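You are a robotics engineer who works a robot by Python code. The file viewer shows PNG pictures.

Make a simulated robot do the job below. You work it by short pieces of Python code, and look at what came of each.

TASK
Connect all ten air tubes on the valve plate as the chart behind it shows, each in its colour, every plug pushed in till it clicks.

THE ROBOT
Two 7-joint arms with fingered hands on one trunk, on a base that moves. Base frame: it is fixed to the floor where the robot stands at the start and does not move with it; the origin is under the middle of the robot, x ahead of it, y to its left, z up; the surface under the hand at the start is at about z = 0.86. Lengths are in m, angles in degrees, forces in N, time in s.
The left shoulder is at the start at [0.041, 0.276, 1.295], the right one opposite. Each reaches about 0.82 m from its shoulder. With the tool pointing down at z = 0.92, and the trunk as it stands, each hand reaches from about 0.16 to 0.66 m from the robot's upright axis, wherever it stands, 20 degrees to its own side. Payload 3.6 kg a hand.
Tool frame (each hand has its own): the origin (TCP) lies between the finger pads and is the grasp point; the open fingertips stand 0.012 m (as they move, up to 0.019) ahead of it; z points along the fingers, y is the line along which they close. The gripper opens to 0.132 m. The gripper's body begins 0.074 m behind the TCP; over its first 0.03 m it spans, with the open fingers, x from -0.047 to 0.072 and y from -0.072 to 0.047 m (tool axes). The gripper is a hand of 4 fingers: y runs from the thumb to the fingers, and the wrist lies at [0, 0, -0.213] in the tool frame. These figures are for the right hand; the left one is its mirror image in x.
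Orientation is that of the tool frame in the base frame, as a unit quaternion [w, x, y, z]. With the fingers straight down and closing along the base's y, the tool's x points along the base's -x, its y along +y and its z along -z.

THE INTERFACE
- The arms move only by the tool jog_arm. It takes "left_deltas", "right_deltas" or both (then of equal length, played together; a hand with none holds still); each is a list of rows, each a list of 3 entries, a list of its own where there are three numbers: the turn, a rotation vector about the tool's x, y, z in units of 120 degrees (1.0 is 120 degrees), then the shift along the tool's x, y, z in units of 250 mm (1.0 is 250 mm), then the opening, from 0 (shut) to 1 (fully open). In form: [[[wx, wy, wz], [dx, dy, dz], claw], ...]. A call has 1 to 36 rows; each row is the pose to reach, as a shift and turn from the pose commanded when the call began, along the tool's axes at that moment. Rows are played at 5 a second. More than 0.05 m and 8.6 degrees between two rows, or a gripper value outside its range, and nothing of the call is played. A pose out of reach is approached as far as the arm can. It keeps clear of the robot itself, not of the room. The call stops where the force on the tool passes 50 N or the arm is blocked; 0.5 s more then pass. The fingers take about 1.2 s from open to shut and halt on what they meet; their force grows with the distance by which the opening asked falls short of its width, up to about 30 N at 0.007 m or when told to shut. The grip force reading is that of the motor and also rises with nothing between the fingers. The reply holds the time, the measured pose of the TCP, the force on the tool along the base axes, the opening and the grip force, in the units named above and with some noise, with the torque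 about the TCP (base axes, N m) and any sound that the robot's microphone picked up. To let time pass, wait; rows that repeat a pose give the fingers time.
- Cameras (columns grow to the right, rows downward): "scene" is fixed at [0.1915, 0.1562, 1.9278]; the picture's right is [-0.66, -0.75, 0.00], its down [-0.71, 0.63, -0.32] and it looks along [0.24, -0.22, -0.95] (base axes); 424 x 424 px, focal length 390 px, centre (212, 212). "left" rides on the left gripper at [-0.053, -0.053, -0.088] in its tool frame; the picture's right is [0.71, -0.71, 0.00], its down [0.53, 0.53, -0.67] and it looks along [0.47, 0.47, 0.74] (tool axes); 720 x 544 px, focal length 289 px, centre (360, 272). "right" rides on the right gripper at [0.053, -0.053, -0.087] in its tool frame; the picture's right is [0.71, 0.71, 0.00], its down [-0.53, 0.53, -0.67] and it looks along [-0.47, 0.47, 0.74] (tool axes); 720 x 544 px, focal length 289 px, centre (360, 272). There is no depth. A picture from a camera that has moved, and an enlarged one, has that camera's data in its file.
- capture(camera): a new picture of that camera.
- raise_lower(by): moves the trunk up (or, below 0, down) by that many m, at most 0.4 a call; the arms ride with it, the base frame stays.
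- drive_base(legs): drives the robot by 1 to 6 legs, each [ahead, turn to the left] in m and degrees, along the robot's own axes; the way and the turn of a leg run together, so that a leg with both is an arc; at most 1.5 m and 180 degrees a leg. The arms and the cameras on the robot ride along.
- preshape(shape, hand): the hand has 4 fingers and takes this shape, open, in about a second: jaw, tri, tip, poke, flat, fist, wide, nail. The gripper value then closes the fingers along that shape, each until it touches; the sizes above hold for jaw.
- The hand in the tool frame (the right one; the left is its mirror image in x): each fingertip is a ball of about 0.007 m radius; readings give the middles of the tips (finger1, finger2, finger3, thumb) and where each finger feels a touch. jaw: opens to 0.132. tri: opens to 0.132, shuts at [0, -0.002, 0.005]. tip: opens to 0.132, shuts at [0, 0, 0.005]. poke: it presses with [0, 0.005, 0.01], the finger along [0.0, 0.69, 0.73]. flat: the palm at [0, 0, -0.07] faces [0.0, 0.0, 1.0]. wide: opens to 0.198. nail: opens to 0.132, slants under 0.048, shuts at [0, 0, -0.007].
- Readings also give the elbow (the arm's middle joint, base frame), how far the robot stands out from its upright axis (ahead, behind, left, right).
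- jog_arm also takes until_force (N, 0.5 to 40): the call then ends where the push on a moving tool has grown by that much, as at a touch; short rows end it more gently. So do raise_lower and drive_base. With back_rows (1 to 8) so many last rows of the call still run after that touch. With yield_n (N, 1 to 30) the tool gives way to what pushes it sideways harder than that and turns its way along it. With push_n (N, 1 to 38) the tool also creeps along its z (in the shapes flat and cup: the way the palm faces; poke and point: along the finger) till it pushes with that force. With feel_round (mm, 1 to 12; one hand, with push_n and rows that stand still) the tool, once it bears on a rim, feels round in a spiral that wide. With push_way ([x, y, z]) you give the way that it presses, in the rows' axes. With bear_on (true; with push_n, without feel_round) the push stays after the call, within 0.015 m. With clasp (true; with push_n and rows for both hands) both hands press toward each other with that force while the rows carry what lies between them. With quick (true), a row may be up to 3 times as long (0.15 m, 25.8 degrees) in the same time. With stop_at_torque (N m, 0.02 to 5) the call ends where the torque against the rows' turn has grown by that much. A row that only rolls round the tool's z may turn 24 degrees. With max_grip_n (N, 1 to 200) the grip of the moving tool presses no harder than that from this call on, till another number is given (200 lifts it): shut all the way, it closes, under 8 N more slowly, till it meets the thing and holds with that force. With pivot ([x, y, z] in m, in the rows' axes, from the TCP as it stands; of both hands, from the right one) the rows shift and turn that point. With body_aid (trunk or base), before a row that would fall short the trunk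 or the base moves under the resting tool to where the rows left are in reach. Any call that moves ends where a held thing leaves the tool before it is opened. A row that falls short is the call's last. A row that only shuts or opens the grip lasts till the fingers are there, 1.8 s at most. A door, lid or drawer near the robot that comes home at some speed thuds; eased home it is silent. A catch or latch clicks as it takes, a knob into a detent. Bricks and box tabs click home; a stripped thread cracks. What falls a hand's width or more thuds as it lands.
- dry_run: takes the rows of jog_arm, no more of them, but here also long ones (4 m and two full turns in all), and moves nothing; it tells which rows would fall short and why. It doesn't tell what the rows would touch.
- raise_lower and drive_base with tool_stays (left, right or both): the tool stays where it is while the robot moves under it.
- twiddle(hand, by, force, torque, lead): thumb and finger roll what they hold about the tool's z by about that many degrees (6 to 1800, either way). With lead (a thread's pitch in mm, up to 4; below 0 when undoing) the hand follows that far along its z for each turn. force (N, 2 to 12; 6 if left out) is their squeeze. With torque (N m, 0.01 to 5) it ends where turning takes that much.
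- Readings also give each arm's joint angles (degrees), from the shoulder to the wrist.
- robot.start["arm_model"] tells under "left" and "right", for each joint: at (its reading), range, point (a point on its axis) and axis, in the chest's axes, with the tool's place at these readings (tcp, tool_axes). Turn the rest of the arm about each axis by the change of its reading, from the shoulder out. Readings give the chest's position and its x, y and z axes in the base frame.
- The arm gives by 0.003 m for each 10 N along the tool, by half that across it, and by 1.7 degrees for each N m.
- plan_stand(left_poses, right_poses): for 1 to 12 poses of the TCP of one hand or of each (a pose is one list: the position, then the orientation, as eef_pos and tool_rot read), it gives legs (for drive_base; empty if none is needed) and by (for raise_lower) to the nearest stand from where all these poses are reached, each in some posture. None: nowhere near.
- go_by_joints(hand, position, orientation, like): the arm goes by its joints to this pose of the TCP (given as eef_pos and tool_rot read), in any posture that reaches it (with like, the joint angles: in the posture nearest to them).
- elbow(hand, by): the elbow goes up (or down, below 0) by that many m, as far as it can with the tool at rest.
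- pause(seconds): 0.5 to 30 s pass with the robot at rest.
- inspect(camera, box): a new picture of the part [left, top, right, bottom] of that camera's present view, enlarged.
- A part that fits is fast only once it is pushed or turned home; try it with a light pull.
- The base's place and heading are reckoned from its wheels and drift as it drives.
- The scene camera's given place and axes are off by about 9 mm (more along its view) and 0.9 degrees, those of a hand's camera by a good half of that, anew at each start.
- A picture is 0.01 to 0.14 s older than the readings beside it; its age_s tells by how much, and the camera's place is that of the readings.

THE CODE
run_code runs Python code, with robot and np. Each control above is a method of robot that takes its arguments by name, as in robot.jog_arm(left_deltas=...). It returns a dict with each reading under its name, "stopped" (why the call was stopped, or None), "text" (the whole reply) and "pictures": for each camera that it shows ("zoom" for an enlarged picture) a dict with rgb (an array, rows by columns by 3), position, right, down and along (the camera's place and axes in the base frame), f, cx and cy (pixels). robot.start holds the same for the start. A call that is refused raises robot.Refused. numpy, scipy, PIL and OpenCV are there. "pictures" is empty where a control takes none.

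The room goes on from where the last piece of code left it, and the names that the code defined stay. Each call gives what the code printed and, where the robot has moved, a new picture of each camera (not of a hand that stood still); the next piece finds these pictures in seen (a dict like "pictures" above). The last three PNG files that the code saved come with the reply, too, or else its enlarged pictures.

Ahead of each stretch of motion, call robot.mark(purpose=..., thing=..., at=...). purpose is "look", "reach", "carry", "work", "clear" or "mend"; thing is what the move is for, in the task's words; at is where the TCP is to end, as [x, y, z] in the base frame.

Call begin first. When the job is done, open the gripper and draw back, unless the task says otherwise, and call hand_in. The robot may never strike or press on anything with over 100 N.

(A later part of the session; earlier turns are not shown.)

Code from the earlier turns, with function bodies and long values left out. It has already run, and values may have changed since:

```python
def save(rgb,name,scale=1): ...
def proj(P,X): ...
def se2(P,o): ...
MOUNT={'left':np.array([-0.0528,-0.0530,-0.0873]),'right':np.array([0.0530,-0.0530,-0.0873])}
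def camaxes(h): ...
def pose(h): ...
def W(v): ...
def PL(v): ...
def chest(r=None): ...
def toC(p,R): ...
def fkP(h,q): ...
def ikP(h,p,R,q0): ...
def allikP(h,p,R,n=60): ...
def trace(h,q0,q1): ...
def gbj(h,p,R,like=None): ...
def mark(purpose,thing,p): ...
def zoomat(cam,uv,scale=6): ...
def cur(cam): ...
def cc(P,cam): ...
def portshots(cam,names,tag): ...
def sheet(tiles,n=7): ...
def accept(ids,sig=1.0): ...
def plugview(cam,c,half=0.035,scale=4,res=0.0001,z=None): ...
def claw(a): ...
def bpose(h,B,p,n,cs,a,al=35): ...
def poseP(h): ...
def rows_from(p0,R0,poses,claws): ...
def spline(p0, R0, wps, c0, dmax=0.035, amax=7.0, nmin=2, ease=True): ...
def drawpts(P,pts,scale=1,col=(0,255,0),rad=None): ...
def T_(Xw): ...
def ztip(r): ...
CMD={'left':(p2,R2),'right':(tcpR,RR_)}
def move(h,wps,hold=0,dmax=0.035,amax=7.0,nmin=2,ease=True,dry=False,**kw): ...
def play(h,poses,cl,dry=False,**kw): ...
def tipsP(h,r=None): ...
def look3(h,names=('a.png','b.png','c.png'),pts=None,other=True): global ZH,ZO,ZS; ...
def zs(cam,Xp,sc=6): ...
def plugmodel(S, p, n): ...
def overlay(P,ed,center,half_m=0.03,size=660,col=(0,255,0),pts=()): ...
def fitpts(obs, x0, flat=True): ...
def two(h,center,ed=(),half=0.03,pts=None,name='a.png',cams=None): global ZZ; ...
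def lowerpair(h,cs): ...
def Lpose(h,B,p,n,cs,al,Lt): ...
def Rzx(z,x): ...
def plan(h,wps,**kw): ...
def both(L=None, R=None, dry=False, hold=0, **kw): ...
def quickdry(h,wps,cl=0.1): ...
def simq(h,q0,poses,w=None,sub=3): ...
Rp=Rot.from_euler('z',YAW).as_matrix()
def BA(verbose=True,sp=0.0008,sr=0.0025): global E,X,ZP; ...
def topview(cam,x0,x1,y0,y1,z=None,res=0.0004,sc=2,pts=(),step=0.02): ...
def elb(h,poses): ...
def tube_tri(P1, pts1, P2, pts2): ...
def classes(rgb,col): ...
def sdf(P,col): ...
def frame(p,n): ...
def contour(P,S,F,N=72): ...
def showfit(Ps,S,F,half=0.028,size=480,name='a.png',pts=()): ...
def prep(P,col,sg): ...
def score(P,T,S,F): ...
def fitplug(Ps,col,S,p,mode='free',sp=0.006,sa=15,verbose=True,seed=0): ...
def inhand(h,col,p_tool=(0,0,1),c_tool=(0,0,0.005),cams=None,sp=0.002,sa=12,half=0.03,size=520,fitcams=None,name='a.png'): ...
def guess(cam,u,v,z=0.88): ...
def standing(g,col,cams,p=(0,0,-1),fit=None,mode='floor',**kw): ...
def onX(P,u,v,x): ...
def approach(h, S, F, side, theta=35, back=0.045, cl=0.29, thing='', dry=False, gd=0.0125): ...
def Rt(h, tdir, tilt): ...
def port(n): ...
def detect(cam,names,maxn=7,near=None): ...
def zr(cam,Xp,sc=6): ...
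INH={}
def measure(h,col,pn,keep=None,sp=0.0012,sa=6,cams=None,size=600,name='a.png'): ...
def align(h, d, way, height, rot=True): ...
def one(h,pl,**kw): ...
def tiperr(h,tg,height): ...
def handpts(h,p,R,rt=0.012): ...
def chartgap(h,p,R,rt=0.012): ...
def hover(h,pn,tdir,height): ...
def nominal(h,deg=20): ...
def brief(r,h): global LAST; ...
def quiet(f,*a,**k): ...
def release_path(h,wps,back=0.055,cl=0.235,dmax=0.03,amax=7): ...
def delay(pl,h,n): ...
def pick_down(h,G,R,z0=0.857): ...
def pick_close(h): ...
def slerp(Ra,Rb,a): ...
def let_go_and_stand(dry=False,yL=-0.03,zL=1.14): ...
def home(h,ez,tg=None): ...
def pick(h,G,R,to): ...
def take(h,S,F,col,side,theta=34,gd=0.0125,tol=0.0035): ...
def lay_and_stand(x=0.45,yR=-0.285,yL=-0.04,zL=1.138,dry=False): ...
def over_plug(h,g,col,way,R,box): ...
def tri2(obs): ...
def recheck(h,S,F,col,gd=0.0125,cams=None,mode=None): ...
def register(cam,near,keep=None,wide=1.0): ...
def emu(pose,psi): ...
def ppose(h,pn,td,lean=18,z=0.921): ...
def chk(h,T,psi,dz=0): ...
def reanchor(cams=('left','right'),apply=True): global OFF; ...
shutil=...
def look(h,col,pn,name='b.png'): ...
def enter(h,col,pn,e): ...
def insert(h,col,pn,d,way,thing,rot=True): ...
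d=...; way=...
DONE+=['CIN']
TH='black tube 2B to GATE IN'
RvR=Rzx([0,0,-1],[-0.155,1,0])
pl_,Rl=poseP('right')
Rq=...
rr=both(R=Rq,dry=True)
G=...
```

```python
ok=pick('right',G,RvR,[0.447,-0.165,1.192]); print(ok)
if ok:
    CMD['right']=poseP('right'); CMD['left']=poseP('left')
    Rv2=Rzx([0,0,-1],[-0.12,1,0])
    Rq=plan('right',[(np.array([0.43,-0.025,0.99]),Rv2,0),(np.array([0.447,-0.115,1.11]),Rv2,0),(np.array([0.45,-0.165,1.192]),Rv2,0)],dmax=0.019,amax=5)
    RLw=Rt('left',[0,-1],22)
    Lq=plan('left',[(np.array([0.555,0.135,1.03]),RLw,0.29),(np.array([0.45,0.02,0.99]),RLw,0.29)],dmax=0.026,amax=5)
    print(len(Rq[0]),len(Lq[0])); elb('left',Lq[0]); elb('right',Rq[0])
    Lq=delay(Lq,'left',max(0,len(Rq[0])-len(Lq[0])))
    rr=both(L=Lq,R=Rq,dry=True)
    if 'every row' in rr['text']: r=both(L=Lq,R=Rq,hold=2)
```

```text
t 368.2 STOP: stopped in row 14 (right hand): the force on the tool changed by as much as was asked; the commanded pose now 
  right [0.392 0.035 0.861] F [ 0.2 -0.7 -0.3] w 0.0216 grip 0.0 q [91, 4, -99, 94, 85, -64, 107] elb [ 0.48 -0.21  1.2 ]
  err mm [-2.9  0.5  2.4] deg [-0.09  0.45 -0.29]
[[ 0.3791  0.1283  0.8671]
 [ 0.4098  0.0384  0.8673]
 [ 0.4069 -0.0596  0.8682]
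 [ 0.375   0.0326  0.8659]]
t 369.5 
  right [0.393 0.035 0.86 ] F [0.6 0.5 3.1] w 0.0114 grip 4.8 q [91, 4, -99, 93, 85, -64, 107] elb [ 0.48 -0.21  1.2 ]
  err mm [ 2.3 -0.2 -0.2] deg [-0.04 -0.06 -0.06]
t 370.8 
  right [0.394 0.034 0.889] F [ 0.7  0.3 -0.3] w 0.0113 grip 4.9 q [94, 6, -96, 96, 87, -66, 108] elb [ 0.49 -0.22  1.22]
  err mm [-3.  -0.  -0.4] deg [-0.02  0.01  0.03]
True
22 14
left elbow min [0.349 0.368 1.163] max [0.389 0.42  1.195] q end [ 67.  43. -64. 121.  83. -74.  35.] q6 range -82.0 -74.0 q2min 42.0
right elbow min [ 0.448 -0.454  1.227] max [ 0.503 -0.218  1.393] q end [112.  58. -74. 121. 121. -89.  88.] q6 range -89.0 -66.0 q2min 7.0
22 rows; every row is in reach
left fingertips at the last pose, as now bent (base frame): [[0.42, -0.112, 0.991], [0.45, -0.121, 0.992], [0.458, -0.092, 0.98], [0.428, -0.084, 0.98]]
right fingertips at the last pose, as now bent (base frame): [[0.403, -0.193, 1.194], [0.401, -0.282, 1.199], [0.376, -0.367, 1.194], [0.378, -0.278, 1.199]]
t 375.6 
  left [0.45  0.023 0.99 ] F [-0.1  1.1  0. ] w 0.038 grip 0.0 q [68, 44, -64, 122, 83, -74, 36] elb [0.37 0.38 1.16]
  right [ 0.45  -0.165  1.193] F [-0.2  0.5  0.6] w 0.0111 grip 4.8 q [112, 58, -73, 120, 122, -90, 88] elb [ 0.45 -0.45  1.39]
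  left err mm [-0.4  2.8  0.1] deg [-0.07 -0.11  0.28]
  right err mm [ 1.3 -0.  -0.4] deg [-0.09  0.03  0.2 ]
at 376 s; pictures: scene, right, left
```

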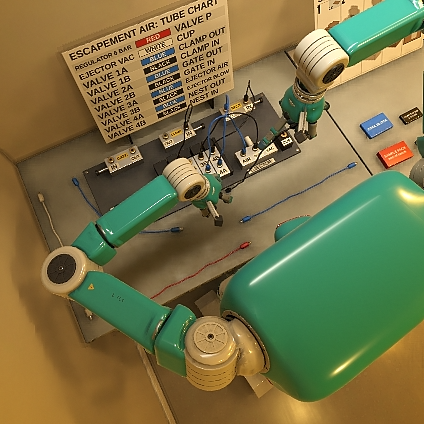

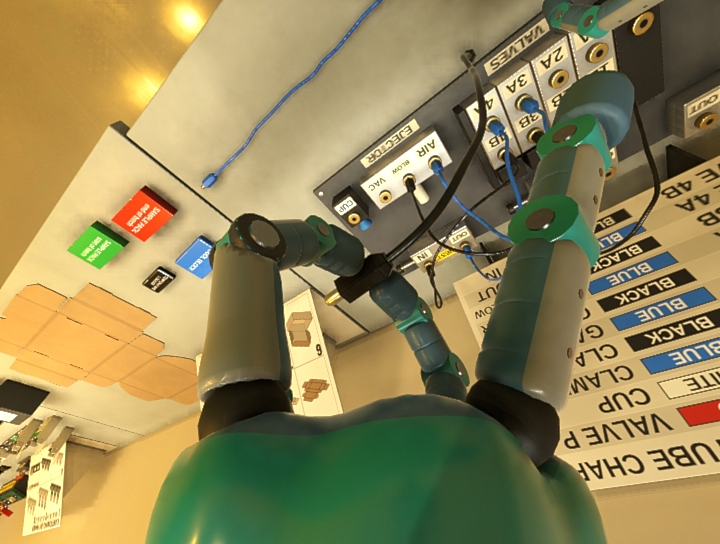

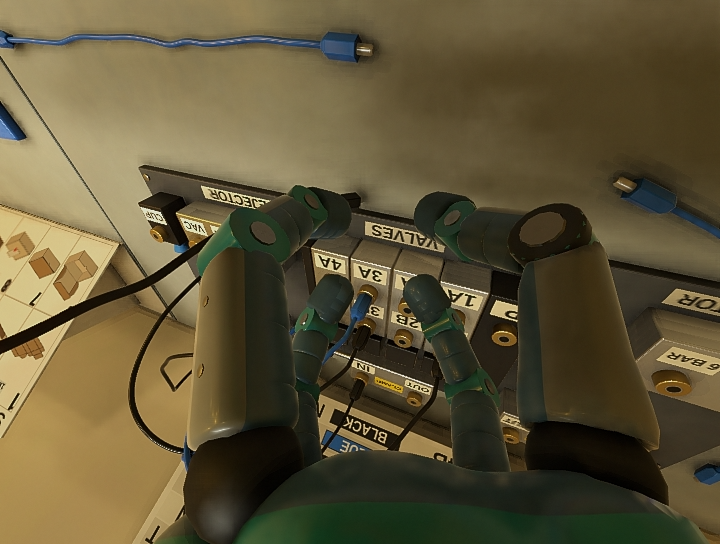

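```python
import time
time.sleep(2.5)
save(np.hstack([cur('left')['rgb'],cur('right')['rgb']]),'a.png')
```

```text
at 377 s; pictures: a.png
```

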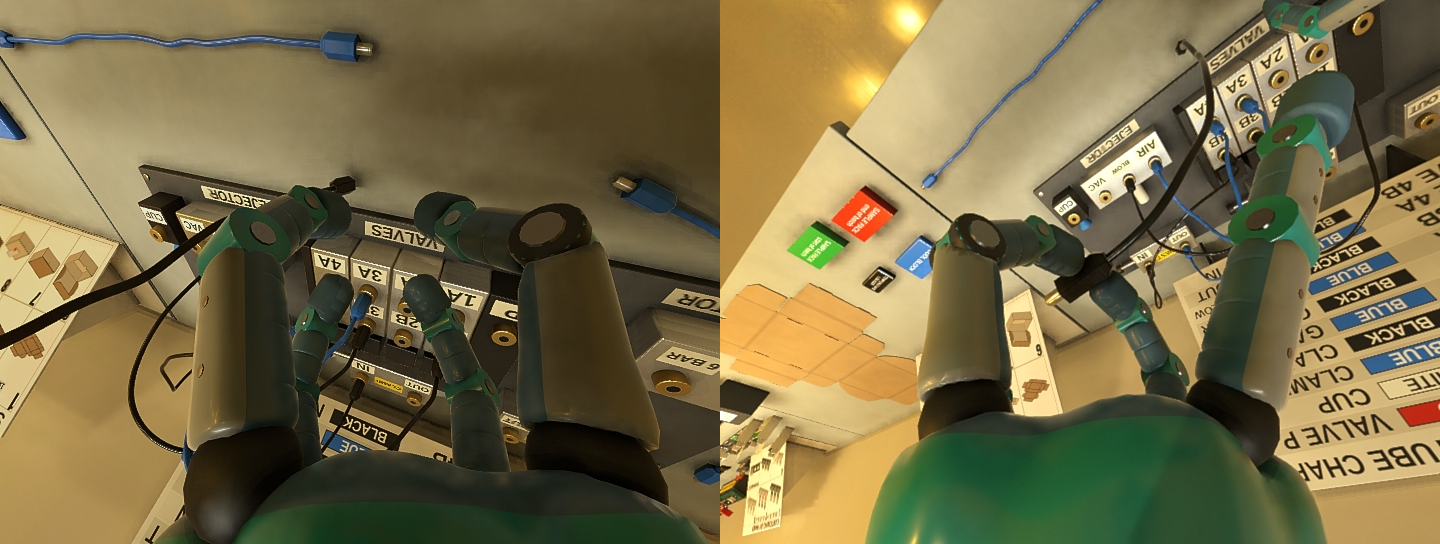

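```python
g=tri2([('left',343,185),('right',462,46)]); print(g)
S,F=standing(g,'black',('left','right'),(0,0.1,-1),mode='free',sp=0.004)
S,F=standing(S-0.012*F[:,0],'black',('left','right'),F[:,0],mode='free',sp=0.003,sa=8)
approach('left',S,F,[0,-1,0],theta=32,thing=TH,dry=True,gd=0.0108)
```

```text
[ 0.4756 -0.0439  0.8818]
score 129 shoulder [ 0.48   -0.0433  0.8713] way [ 0.2711  0.1299 -0.9537] tip [ 0.4828 -0.042   0.8618]
score 127 shoulder [ 0.4802 -0.0437  0.8708] way [ 0.2783  0.1154 -0.9535] tip [ 0.483  -0.0425  0.8612]
left elbow min [0.37  0.333 1.086] max [0.375 0.379 1.16 ] q end [ 58.  31. -76. 114.  48. -63.  39.] q6 range -73.0 -63.0 q2min 31.0
tool z [ 0.2531 -0.4285 -0.8674]
11 rows; every row is in reach
left fingertips at the last pose, as now bent (base frame): [[0.423, -0.183, 0.883], [0.457, -0.193, 0.894], [0.471, -0.162, 0.878], [0.437, -0.153, 0.868]]
at 377 s; pictures: scene, a.png
```

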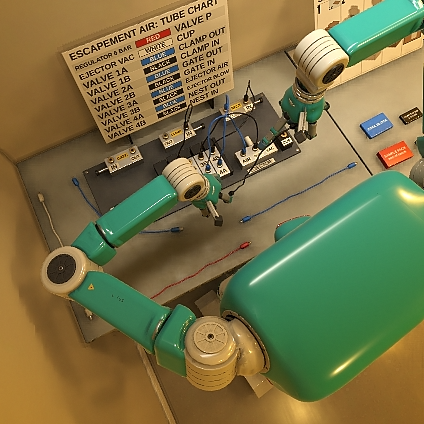

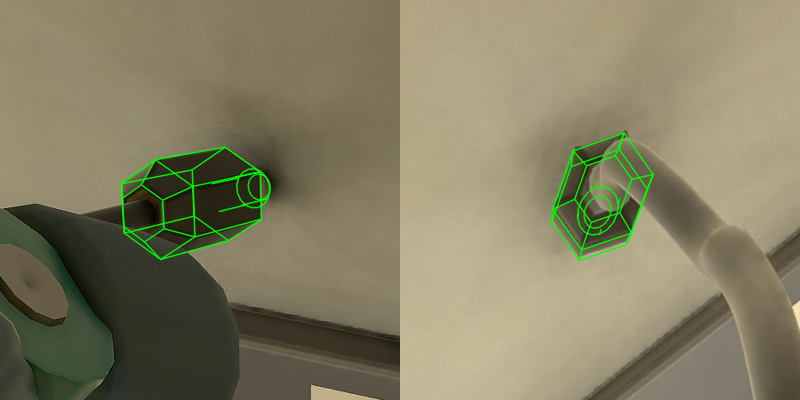

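```python
def take(h,S,F,col,side,theta=34,gd=0.0108,tol=0.0035,cl=0.29):
    r=approach(h,S,F,side,theta=theta,thing=TH,gd=gd,cl=cl)
    if not r or r['stopped']: return False
    S,F=recheck(h,S,F,col,gd=gd); p,R=poseP(h); e=(S-gd*F[:,0]-p)@R-[0,0,0.005]
    if np.abs(e).max()>tol: print('off centre',e); globals().update(S=S,F=F); return False
    r=one(h,([CMD[h]]*4,[0.2,0.12,0,0]),max_grip_n=13); print(r[h+'_fingertips'],r[h+'_touch']); return True
approach('left',S,F,[-0.35,-0.94,0],theta=31,thing=TH,dry=True,gd=0.011,cl=0.26)
ok=take('left',S,F,'black',[-0.35,-0.94,0],theta=31,gd=0.011,cl=0.26); print(ok)
```

```text
left elbow min [0.376 0.318 1.109] max [0.39  0.377 1.162] q end [ 63.  29. -76. 107.  65. -64.  14.] q6 range -74.0 -64.0 q2min 29.0
tool z [ 0.085  -0.3818 -0.9203]
11 rows; every row is in reach
left fingertips at the last pose, as now bent (base frame): [[0.421, -0.175, 0.883], [0.45, -0.197, 0.891], [0.473, -0.17, 0.879], [0.444, -0.149, 0.871]]
left elbow min [0.376 0.318 1.109] max [0.39  0.377 1.162] q end [ 63.  29. -76. 107.  65. -64.  14.] q6 range -74.0 -64.0 q2min 29.0
tool z [ 0.085  -0.3818 -0.9203]
11 rows; every row is in reach
left fingertips at the last pose, as now bent (base frame): [[0.421, -0.175, 0.883], [0.45, -0.197, 0.891], [0.473, -0.17, 0.879], [0.444, -0.149, 0.871]]
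t 379.7 
  left [ 0.477 -0.044  0.886] F [0.  0.  0.7] w 0.0329 grip 0.0 q [64, 29, -76, 107, 65, -65, 14] elb [0.39 0.32 1.11]
  left err mm [-0.5 -0.6 -1.2] deg [ 0.17  0.38 -0.23]
[[-0.0223, -0.0006, 0.0048], [0.0003, 0.022, 0.005], [0.0224, -0.0012, 0.005], [-0.0005, -0.023, 0.0052]]
score 108 shoulder [ 0.4789 -0.0428  0.8702] way [ 0.2883  0.0941 -0.9529] tip [ 0.4818 -0.0418  0.8607]
grasp point in tool [-0.2 -1.6  3.7] angle 30.1
t 382.1 
  left [ 0.477 -0.044  0.886] F [-0.3 -0.4  0.1] w 0.0188 grip 12.8 q [64, 29, -76, 107, 65, -65, 14] elb [0.39 0.32 1.11]
  left err mm [-0.7 -0.6 -1.1] deg [ 0.17  0.4  -0.22]
[[-0.0093, 0.0, 0.0019], [0.0006, 0.0105, 0.0024], [0.0097, -0.0001, 0.0029], [-0.0002, -0.0129, 0.0032]] [[-0.0064, 0.0, 0.0019], [-0.0004, 0.0057, 0.0021], [0.0057, -0.0003, 0.003], [0.0003, -0.0076, 0.0037]]
True
at 382 s; pictures: scene, left, a.png
```

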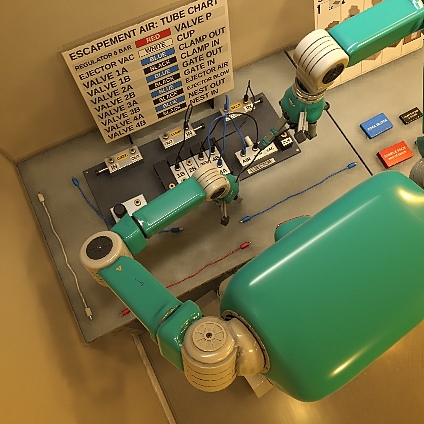

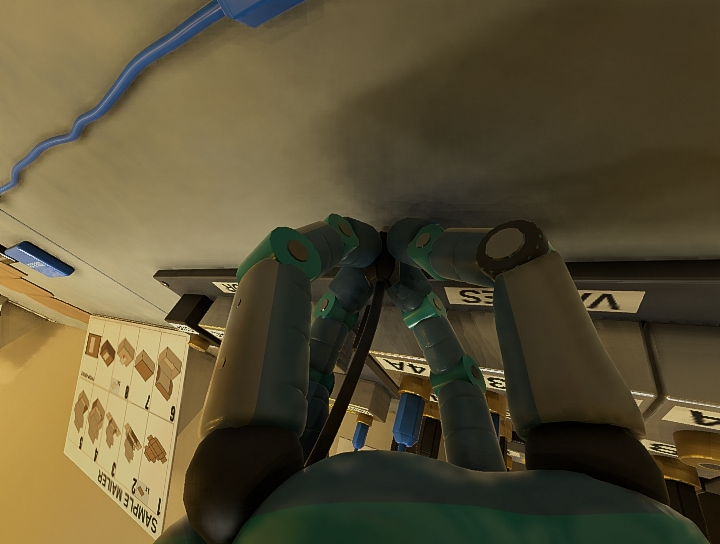

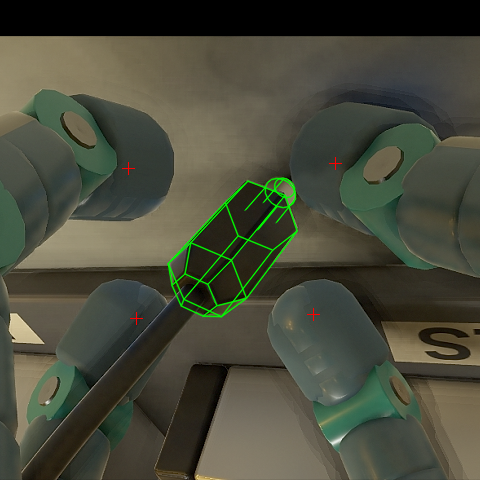

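```python
p,R=poseP('left'); St,Ft=nominal('left',8)
Ps=[zs('left',p+R@St*0.3,4),zs('right',p+R@St*0.3,6)]
S2,F2=fitplug(Ps,'black',p+R@St,R@Ft[:,0],'free',sp=0.002,sa=12); showfit(Ps,S2,F2,0.03,560,name='b.png'); print((S2-p)@R*1000,F2[:,0]@R)
a=Ps[0]['rgb'].astype(float); save(np.clip(255*(a/255)**0.55,0,255),'a.png',1.4)
```

```text
score 96 shoulder [ 0.4829 -0.0443  0.8709] way [ 0.3437 -0.0922 -0.9346] tip [ 0.4864 -0.0452  0.8616]
[ 7.1519 -2.1866 13.5447] [ 0.353  -0.1524  0.9231]
at 382 s; pictures: b.png, a.png
```

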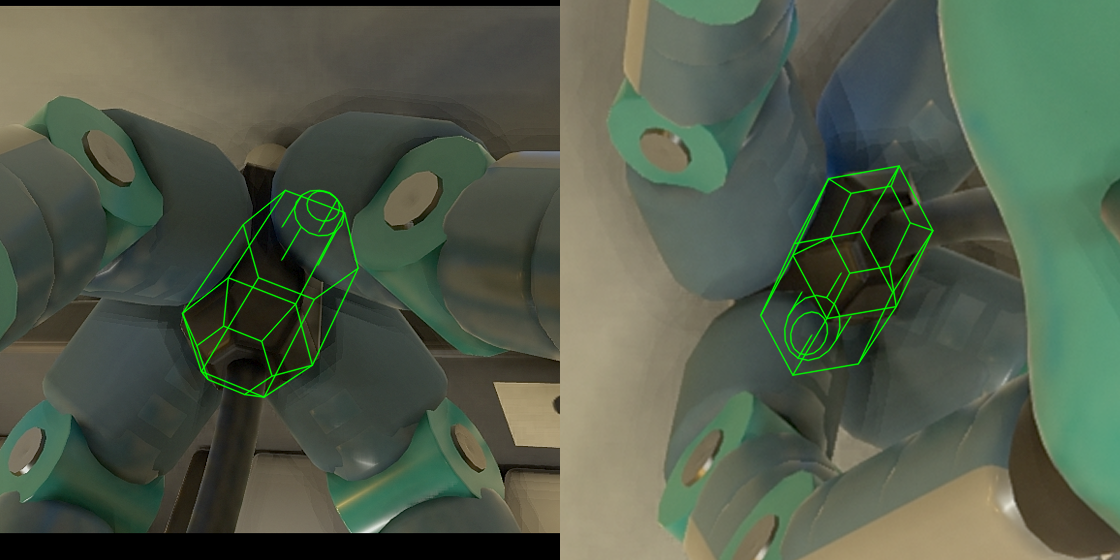

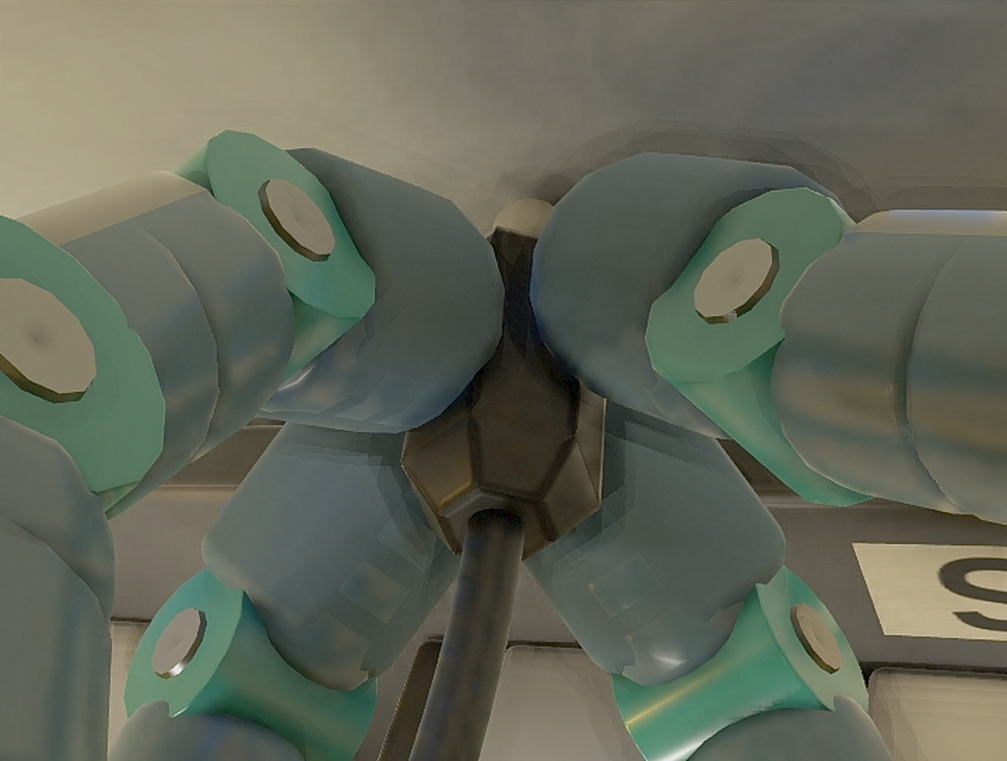

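```python
best=None
for a_,b_ in ((-0.1,-0.1),(-0.2,-0.2),(0,0),(-0.05,-0.2)):
    w=np.array([a_,b_,1.]); w/=np.linalg.norm(w); St=np.array([0,-0.0005,0.003])+0.011*w
    (S2,F2),txt=quiet(fitplug,Ps,'black',p+R@St,R@w,'free',sp=0.001,sa=6); sc=float(txt.split()[1]); print(sc,((S2-p)@R*1000).round(1),(F2[:,0]@R).round(2))
    if best is None or sc>best[0]: best=(sc,S2,F2)
showfit(Ps,best[1],best[2],0.03,560,name='b.png')
save(zs('right',p+[0,0,0.06],3)['rgb'],'a.png',1.3)
```

```text
104.0 [ 1.6 -2.9 14. ] [ 0.05 -0.18  0.98]
100.0 [ 1.3 -3.1 13.8] [ 0.04 -0.2   0.98]
103.0 [ 1.9 -2.8 14.1] [ 0.07 -0.18  0.98]
103.0 [ 1.9 -2.5 14. ] [ 0.07 -0.16  0.98]
at 382 s; pictures: b.png, a.png
```

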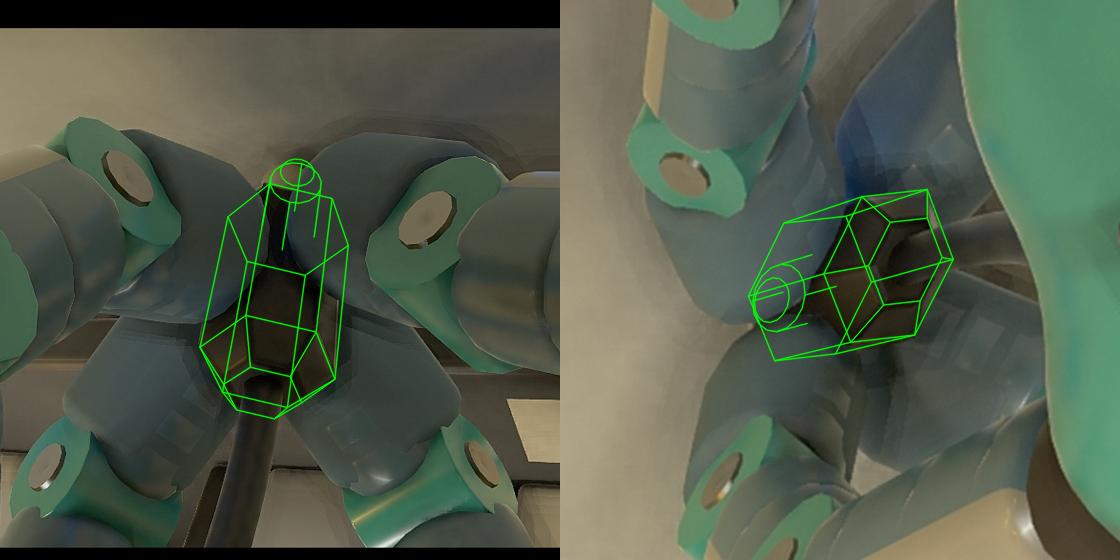

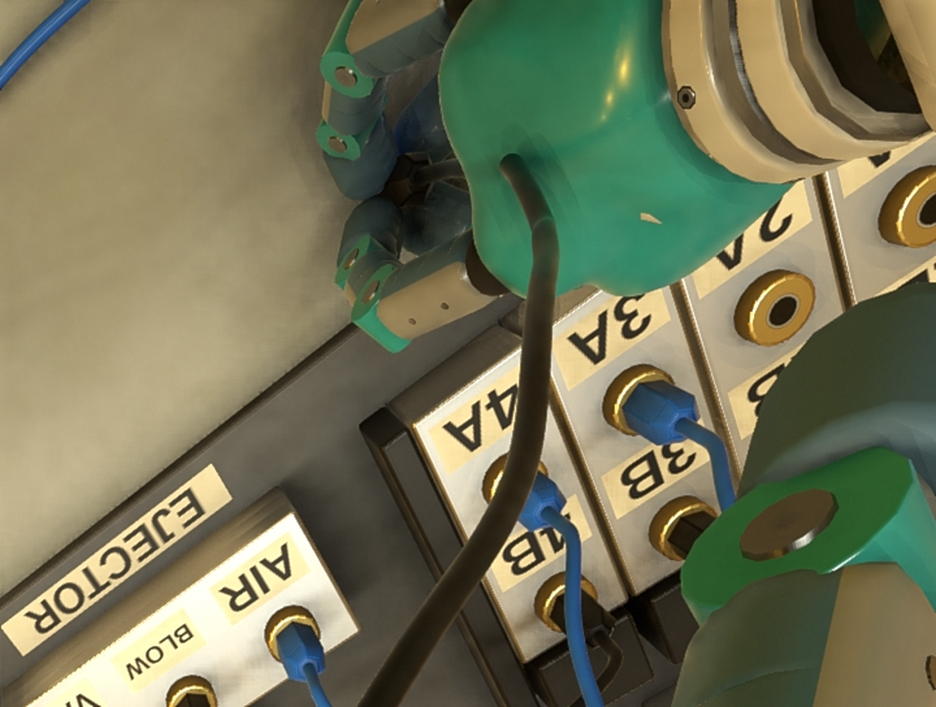

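```python
INH['left']=((best[1]-p)@R,R.T@best[2])
lay_and_stand(x=0.45,yR=-0.27,yL=-0.03,zL=1.13)
```

```text
left elbow min [0.389 0.317 1.109] max [0.396 0.333 1.14 ] q end [ 67.  33. -66. 116.  77. -75.  39.] q6 range -75.0 -65.0 q2min 29.0
15 rows; every row is in reach
left fingertips at the last pose, as now bent (base frame): [[0.416, -0.156, 0.971], [0.43, -0.159, 0.972], [0.433, -0.147, 0.965], [0.418, -0.141, 0.964]]
right fingertips at the last pose, as now bent (base frame): [[0.374, -0.295, 0.872], [0.372, -0.383, 0.877], [0.347, -0.468, 0.872], [0.349, -0.379, 0.877]]
t 385.5 
  left [ 0.45  -0.029  0.97 ] F [ 1.2  0.3 -0.7] w 0.0187 grip 12.9 q [67, 33, -66, 116, 77, -76, 40] elb [0.4  0.33 1.14]
  right [ 0.449 -0.269  0.869] F [-0.3  0.  -0.9] w 0.0111 grip 5.3 q [71, 63, -97, 132, 66, -67, 89] elb [ 0.45 -0.53  1.2 ]
  left err mm [-1.6 -0.8  0.2] deg [-0.12 -0.27 -0.27]
  right err mm [-0.3  1.4 -2.1] deg [-0.07 -0.   -0.07]
t 389.6 
  left [ 0.45  -0.03   1.132] F [-0.5 -0.  -0.8] w 0.0181 grip 13.0 q [98, 27, -62, 104, 102, -99, 46] elb [0.43 0.25 1.3 ]
  right [ 0.45  -0.262  0.991] F [ 0.1 -0.1 -0.1] w 0.132 grip 0.0 q [78, 87, -88, 142, 90, -49, 31] elb [ 0.37 -0.6   1.29]
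  left err mm [-0.6 -0.8  1.3] deg [-0.25 -0.04  0.16]
  right err mm [-0.3 -2.5  2.5] deg [-0.04 -0.41 -0.07]
t 390.7 
  right [ 0.45  -0.262  0.991] F [ 0.5 -0.5  0.1] w 0.132 grip 0.1 q [78, 87, -88, 142, 90, -49, 31] elb [ 0.37 -0.6   1.29]
at 391 s; pictures: scene, right, left
```

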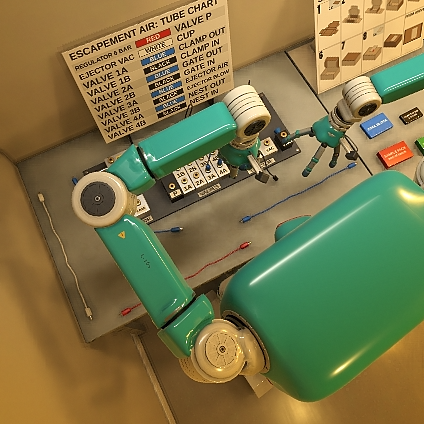

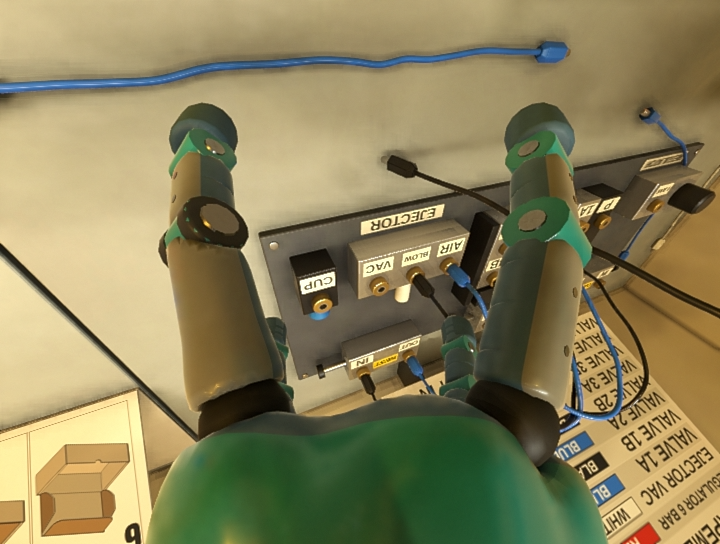

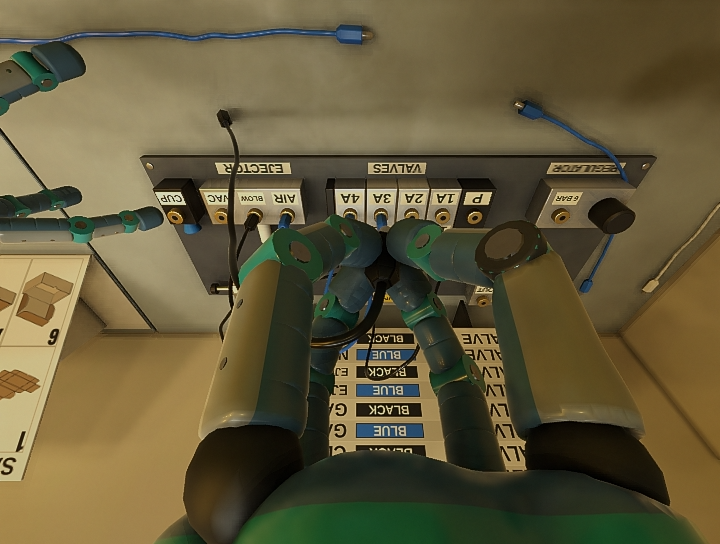

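```python
g=guess('right',402,166); g2=guess('left',224,118); print(g,g2)
S,F=standing(g,'black',('right','left'),(0,-0.4,-1))
if np.linalg.norm(S-0.012*F[:,0]-g)<0.006 and F[2,0]<-0.8:
    shutil.copy('a.png','b.png')
    ok=take('right',S,F,'black',[0.1,1,0],theta=36,gd=0.011); print(ok)
```

```text
[ 0.4598 -0.1834  0.88  ] [ 0.4585 -0.1844  0.88  ]
score 182 shoulder [ 0.4595 -0.1893  0.8699] way [-0.0713 -0.4423 -0.894 ] tip [ 0.4587 -0.1937  0.861 ]
right elbow min [ 0.377 -0.596  1.209] max [ 0.476 -0.486  1.286] q end [ 75.  54. -95. 126.  70. -59.  60.] q6 range -61.0 -50.0 q2min 54.0
tool z [-0.0132  0.1661 -0.986 ]
12 rows; every row is in reach
right fingertips at the last pose, as now bent (base frame): [[0.364, -0.233, 0.89], [0.461, -0.271, 0.887], [0.423, -0.367, 0.869], [0.327, -0.329, 0.873]]
t 393.4 
  right [ 0.46  -0.184  0.885] F [-0.2  0.8  0.5] w 0.0378 grip 0.0 q [76, 54, -95, 127, 71, -59, 60] elb [ 0.48 -0.49  1.21]
  right err mm [0.2 0.8 2.2] deg [ 0.15  0.56 -0.28]
[[0.0253, -0.0002, 0.0051], [0.0001, 0.025, 0.0051], [-0.0248, 0.0002, 0.0048], [-0.0002, -0.0263, 0.0054]]
score 113 shoulder [ 0.4603 -0.187   0.87  ] way [-0.0491 -0.4105 -0.9105] tip [ 0.4598 -0.1911  0.8609]
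grasp point in tool [0.3 0.9 7.1] angle 34.0
t 395.6 
  right [ 0.46  -0.184  0.886] F [ 0.3 -0.2 -0.4] w 0.0172 grip 12.8 q [76, 54, -95, 127, 71, -59, 60] elb [ 0.48 -0.49  1.21]
  right err mm [0.2 0.6 2.3] deg [ 0.14  0.55 -0.28]
[[0.0108, -0.0004, 0.0029], [-0.0001, 0.0103, 0.003], [-0.0112, -0.0007, 0.0029], [-0.0002, -0.0112, 0.0025]] [[0.0064, 0.0012, 0.0022], [0.0014, 0.0074, 0.0017], [-0.007, -0.0025, 0.0046], [-0.0008, -0.0072, 0.0046]]
True
at 396 s; pictures: scene, right, b.png, a.png
```

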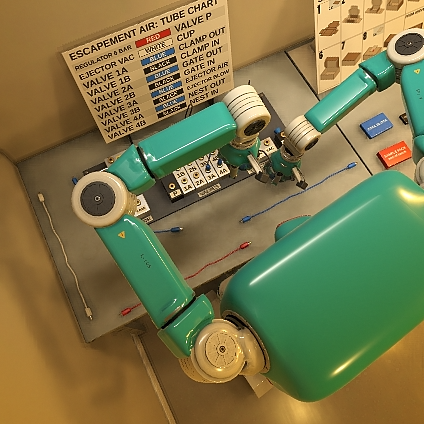

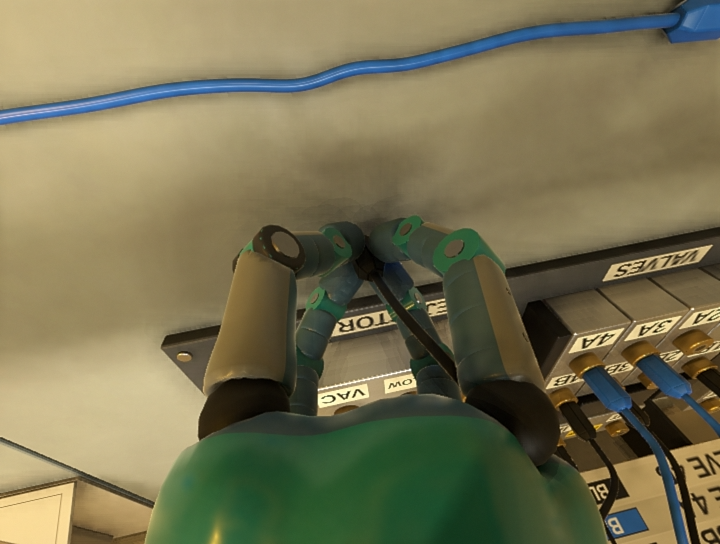

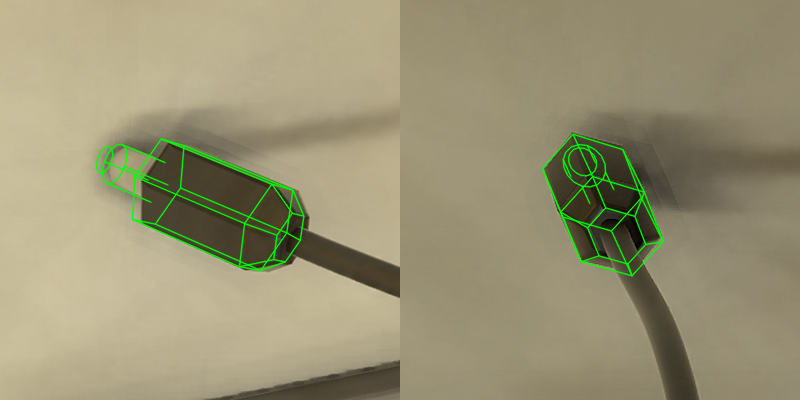

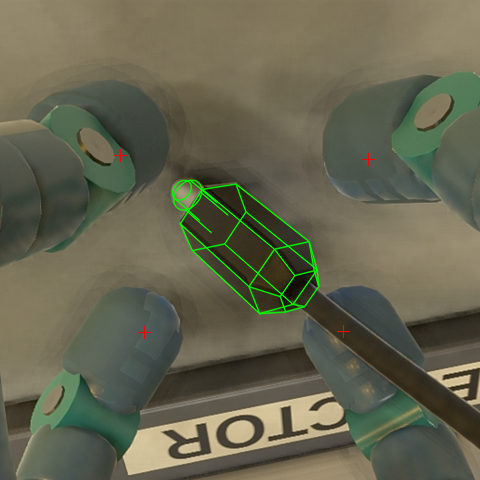

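```python
INH['right']=nominal('right',20)
CMD['left']=poseP('left'); CMD['right']=poseP('right'); pL,RL_=CMD['left']; pR,RR=CMD['right']
p,R=CMD['left']; Ps=[zs('left',p+R@[0,0,0.004],4)]; St,Ft=INH['left']
S2,F2=fitplug(Ps,'black',p+R@St,R@Ft[:,0],'free',sp=0.0008,sa=5); showfit(Ps,S2,F2,0.025,500); print((S2-p)@R*1000,F2[:,0]@R); INH['left']=((S2-p)@R,R.T@F2)
tdL=[0.35,-0.94]; hp,hR=hover('left','GIN',tdL,0.028)
Lq=plan('left',[(np.array([0.55,0.10,1.11]),slerp(RL_,hR,0.4),0),(np.array([0.68,0.205,1.04]),slerp(RL_,hR,0.9),0),(hp,hR,0)],dmax=0.022,amax=5)
RRo=Rt('right',[0.65,0.76],24)
Rq=plan('right',[(np.array([0.465,-0.11,0.98]),slerp(RR,RRo,0.4),0),(np.array([0.49,0.0,1.01]),slerp(RR,RRo,0.85),0),(np.array([0.53,0.075,1.0]),RRo,0)],dmax=0.018,amax=4)
def sep(Lq,Rq):
    n=max(len(Lq[0]),len(Rq[0])); d=[np.linalg.norm(Lq[0][min(i,len(Lq[0])-1)][0]-Rq[0][min(i,len(Rq[0])-1)][0]) for i in range(n)]; print('sep',round(min(d),3),round(max(d),3))
def sees(h,pose,Xp):
    p,R=pose; A=R@camaxes(h); v=(np.array(Xp)-(p+R@MOUNT[h]))@A; return (np.array([360,272])+289*v[:2]/v[2]).round(),(p+R@MOUNT[h]).round(3)
sep(Lq,Rq); print(hp,len(Lq[0]),len(Rq[0]),sees('right',Rq[0][-1],port('GIN'))); elb('left',Lq[0]+[hover('left','GIN',tdL,-0.012)]); elb('right',Rq[0]); rr=both(L=Lq,R=Rq,dry=True)
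print(chartgap('left',*hover('left','GIN',tdL,-0.012)),quickdry('left',Lq[0]+[hover('left','GIN',tdL,-0.02)]))
```

```text
score 64 shoulder [ 0.4485 -0.0274  1.1169] way [-0.0628  0.1618 -0.9848] tip [ 0.4479 -0.0258  1.1071]
[ 1.953  -3.0063 14.1447] [ 0.0733 -0.1627  0.9839]
sep 0.23 0.285
[0.7198 0.2233 0.9617] 22 20 (array([545., 182.]), array([0.45 , 0.097, 1.08 ]))
left elbow min [0.389 0.264 1.171] max [0.426 0.371 1.294] q end [ 74.  29. -67.  41.  86. -74.  -9.] q6 range -98.0 -74.0 q2min 28.0
right elbow min [ 0.477 -0.485  1.216] max [ 0.511 -0.275  1.256] q end [ 92.  18. -82.  95.  70. -67. 103.] q6 range -69.0 -59.0 q2min 18.0
22 rows; every row is in reach
left fingertips at the last pose, as now bent (base frame): [[0.749, 0.015, 0.96], [0.763, 0.017, 0.962], [0.762, 0.03, 0.959], [0.747, 0.03, 0.958]]
right fingertips at the last pose, as now bent (base frame): [[0.531, -0.058, 0.999], [0.539, -0.07, 0.998], [0.528, -0.078, 0.992], [0.52, -0.066, 0.992]]
0.0066 every row is in reach
at 396 s; pictures: scene, a.png
```

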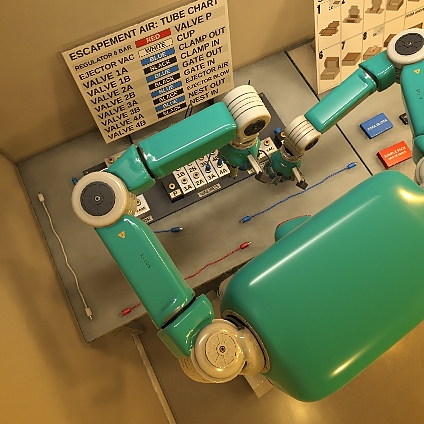

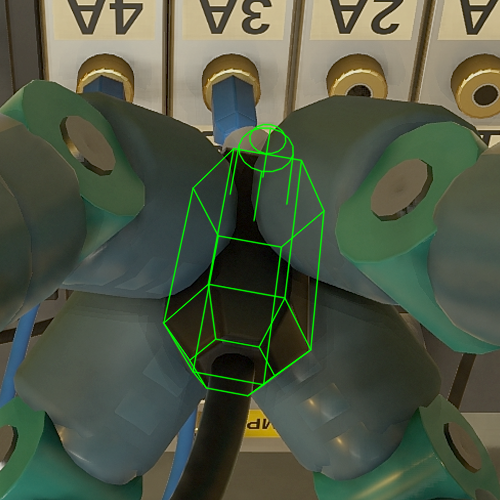

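```python
gs={a:chartgap('left',*hover('left','GIN',[a,-1],-0.012),rt=0.02) for a in (0,0.15,0.3,0.45)}; print(gs)
a=max(gs,key=gs.get); tdL=[a,-1]; hp,hR=hover('left','GIN',tdL,0.028)
Lq=plan('left',[(np.array([0.55,0.10,1.11]),slerp(RL_,hR,0.4),0),(np.array([0.68,0.205,1.04]),slerp(RL_,hR,0.9),0),(hp,hR,0)],dmax=0.022,amax=5)
rr=both(L=Lq,R=Rq,dry=True); t_=quickdry('left',Lq[0]+[hover('left','GIN',tdL,-0.02)]); print(t_)
if 'every row' in rr['text'] and 'every row' in t_:
    mark('carry',TH,hp); r=both(L=Lq,R=Rq,hold=1)
    d,way,S=measure('left','black','GIN',sp=0.0015,sa=6)
```

```text
{0: 0.0122, 0.15: 0.0086, 0.3: 0.0058, 0.45: 0.0039}
22 rows; every row is in reach
left fingertips at the last pose, as now bent (base frame): [[0.747, 0.018, 0.96], [0.76, 0.014, 0.962], [0.764, 0.028, 0.959], [0.749, 0.033, 0.958]]
right fingertips at the last pose, as now bent (base frame): [[0.531, -0.058, 0.999], [0.539, -0.07, 0.998], [0.528, -0.078, 0.992], [0.52, -0.066, 0.992]]
every row is in reach
t 400.7 
  left [0.72  0.225 0.964] F [0.4 0.4 0. ] w 0.0178 grip 12.9 q [78, 29, -63, 37, 87, -82, -32] elb [0.42 0.3  1.19]
  right [0.527 0.077 0.997] F [ 0.6 -0.3 -0.1] w 0.0172 grip 13.0 q [92, 18, -82, 95, 69, -68, 104] elb [ 0.5  -0.27  1.24]
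  left err mm [ 0.1  1.8 -0.2] deg [ 0.44 -0.01 -0.11]
  right err mm [-2.8  2.8 -3. ] deg [-0.19 -0.17  0.27]
left ports ['GIN', 'GOUT', 'COUT'] dv [-0.1  0.1  0.2] [-0.02  0.05  0.02] res 0.04
right ports ['GIN', 'GOUT', 'REG', 'P', 'VAC', 'CUP'] dv [-1.3  0.9  0.2] [-0.    0.07 -0.02] res 0.06
score 120 shoulder [0.7204 0.2257 0.9469] way [ 0.0334 -0.0364 -0.9988] tip [0.7208 0.2253 0.9369]
tip-port mm [ 1.2  1.  27.8] lean deg [ 1.9 -2.1] in tool [ 1.8 -2.2 14.2] [ 0.065 -0.108  0.992]
at 401 s; pictures: scene, right, left, a.png
```

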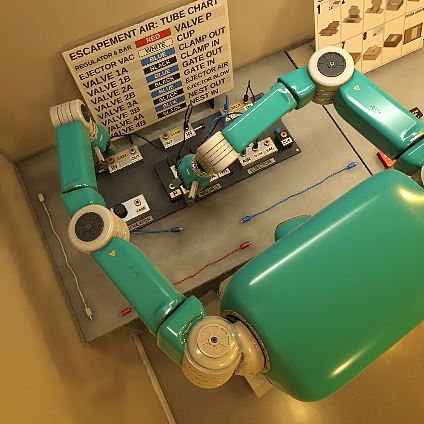

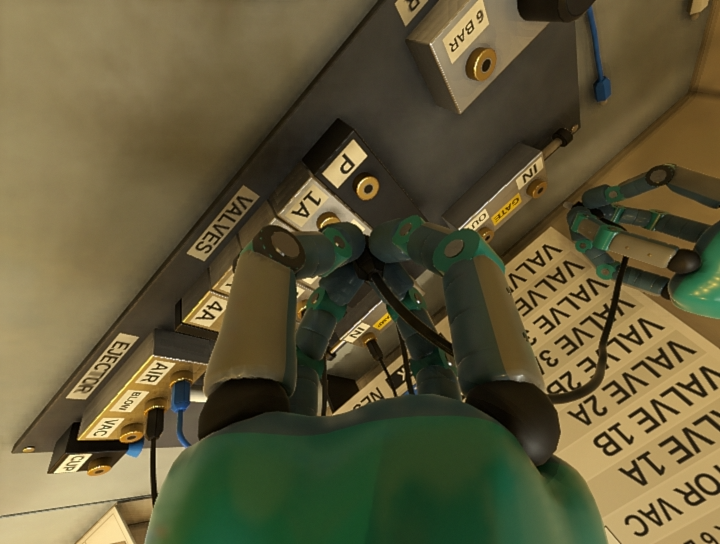

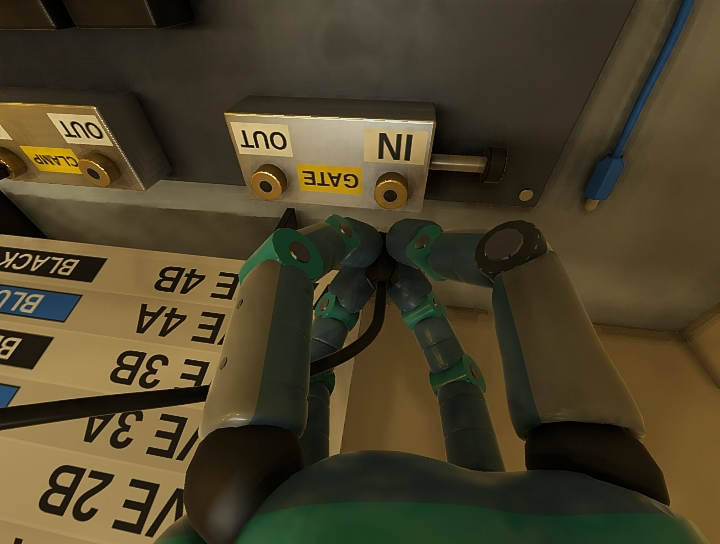

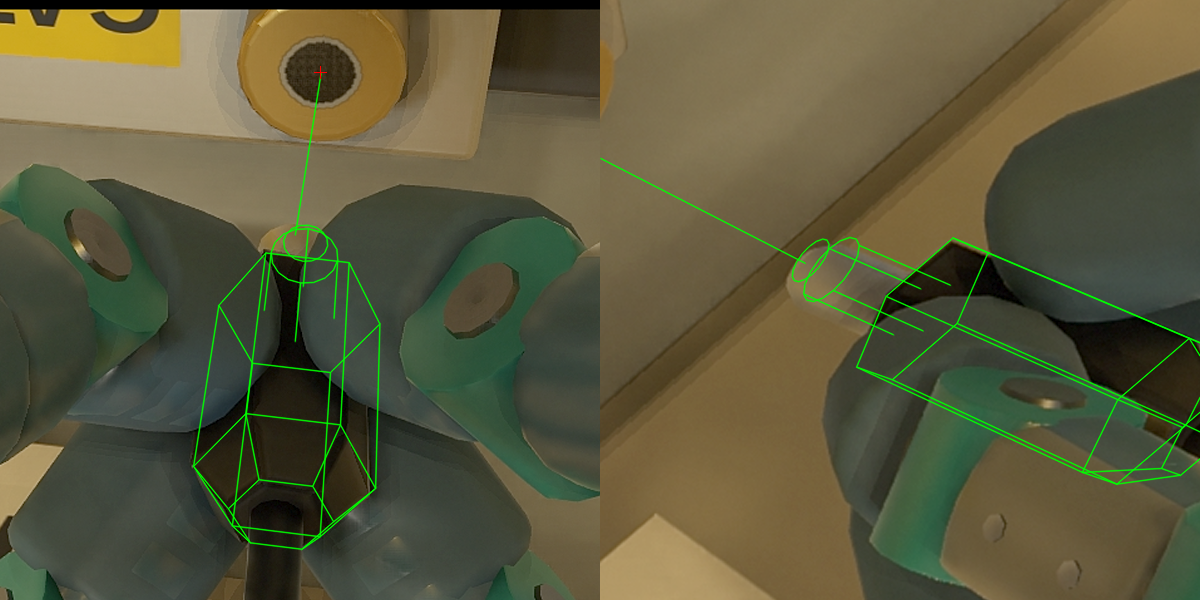

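```python
score0=score if 'score0' not in globals() else score0
WSTEM=0
def score(P,T,S,F):
    sc=score0(P,T,S,F)
    if not WSTEM: return sc
    H,Wd=T.shape[:2]; pr=lambda d:proj(P,(S+d*F[:,:,0])@Rp.T)
    c=pr(0.0073); a=pr(0.002); u=c-a; L=np.linalg.norm(u,axis=1,keepdims=True)+1e-6; u=u/L; n=np.stack([-u[:,1],u[:,0]],1)
    dep=((S+0.0073*F[:,:,0])@Rp.T-P['position'])@P['along']; rad=(0.00295*P['f']/dep)[:,None]
    qs=[];ns=[]
    for t in (0.25,0.5,0.75,1.0):
        for s_ in (1,-1): qs.append(a+u*L*t+s_*n*rad); ns.append(n)
    for an in np.radians([-65,-43,-22,0,22,43,65]):
        m=u*np.cos(an)+n*np.sin(an); qs.append(c+m*rad); ns.append(m)
    q=np.stack(qs,1); m=np.stack(ns,1); xi=q[...,0].astype(int); yi=q[...,1].astype(int); ok=(xi>=0)&(yi>=0)&(xi<Wd)&(yi<H)
    t=T[np.clip(yi,0,H-1),np.clip(xi,0,Wd-1)]; nx,ny=m[...,0],m[...,1]
    gn=t[...,0]*nx*nx+2*t[...,1]*nx*ny+t[...,2]*ny*ny; gt=t[...,0]+t[...,2]-gn
    g=np.sqrt(np.maximum(gn,0))-np.sqrt(np.maximum(gt,0))
    return sc+WSTEM*(np.tanh(np.maximum(g,0)/0.15)*ok).sum(1)
WSTEM=2.0
d,way,S=measure('left','black','GIN',sp=0.0015,sa=6)
```

```text
left ports ['GIN', 'GOUT', 'COUT'] dv [-0.1  0.1  0.2] [-0.02  0.06  0.02] res 0.04
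right ports ['GIN', 'GOUT', 'REG', 'P', 'VAC', 'CUP'] dv [-1.3  0.9  0.2] [ 0.    0.08 -0.02] res 0.05
score 149 shoulder [0.7204 0.2252 0.9465] way [ 0.0083 -0.0534 -0.9985] tip [0.7205 0.2246 0.9365]
tip-port mm [ 0.9  0.3 27.4] lean deg [ 0.5 -3.1] in tool [ 1.4 -1.9 14.7] [ 0.035 -0.114  0.993]
at 401 s; pictures: a.png
```

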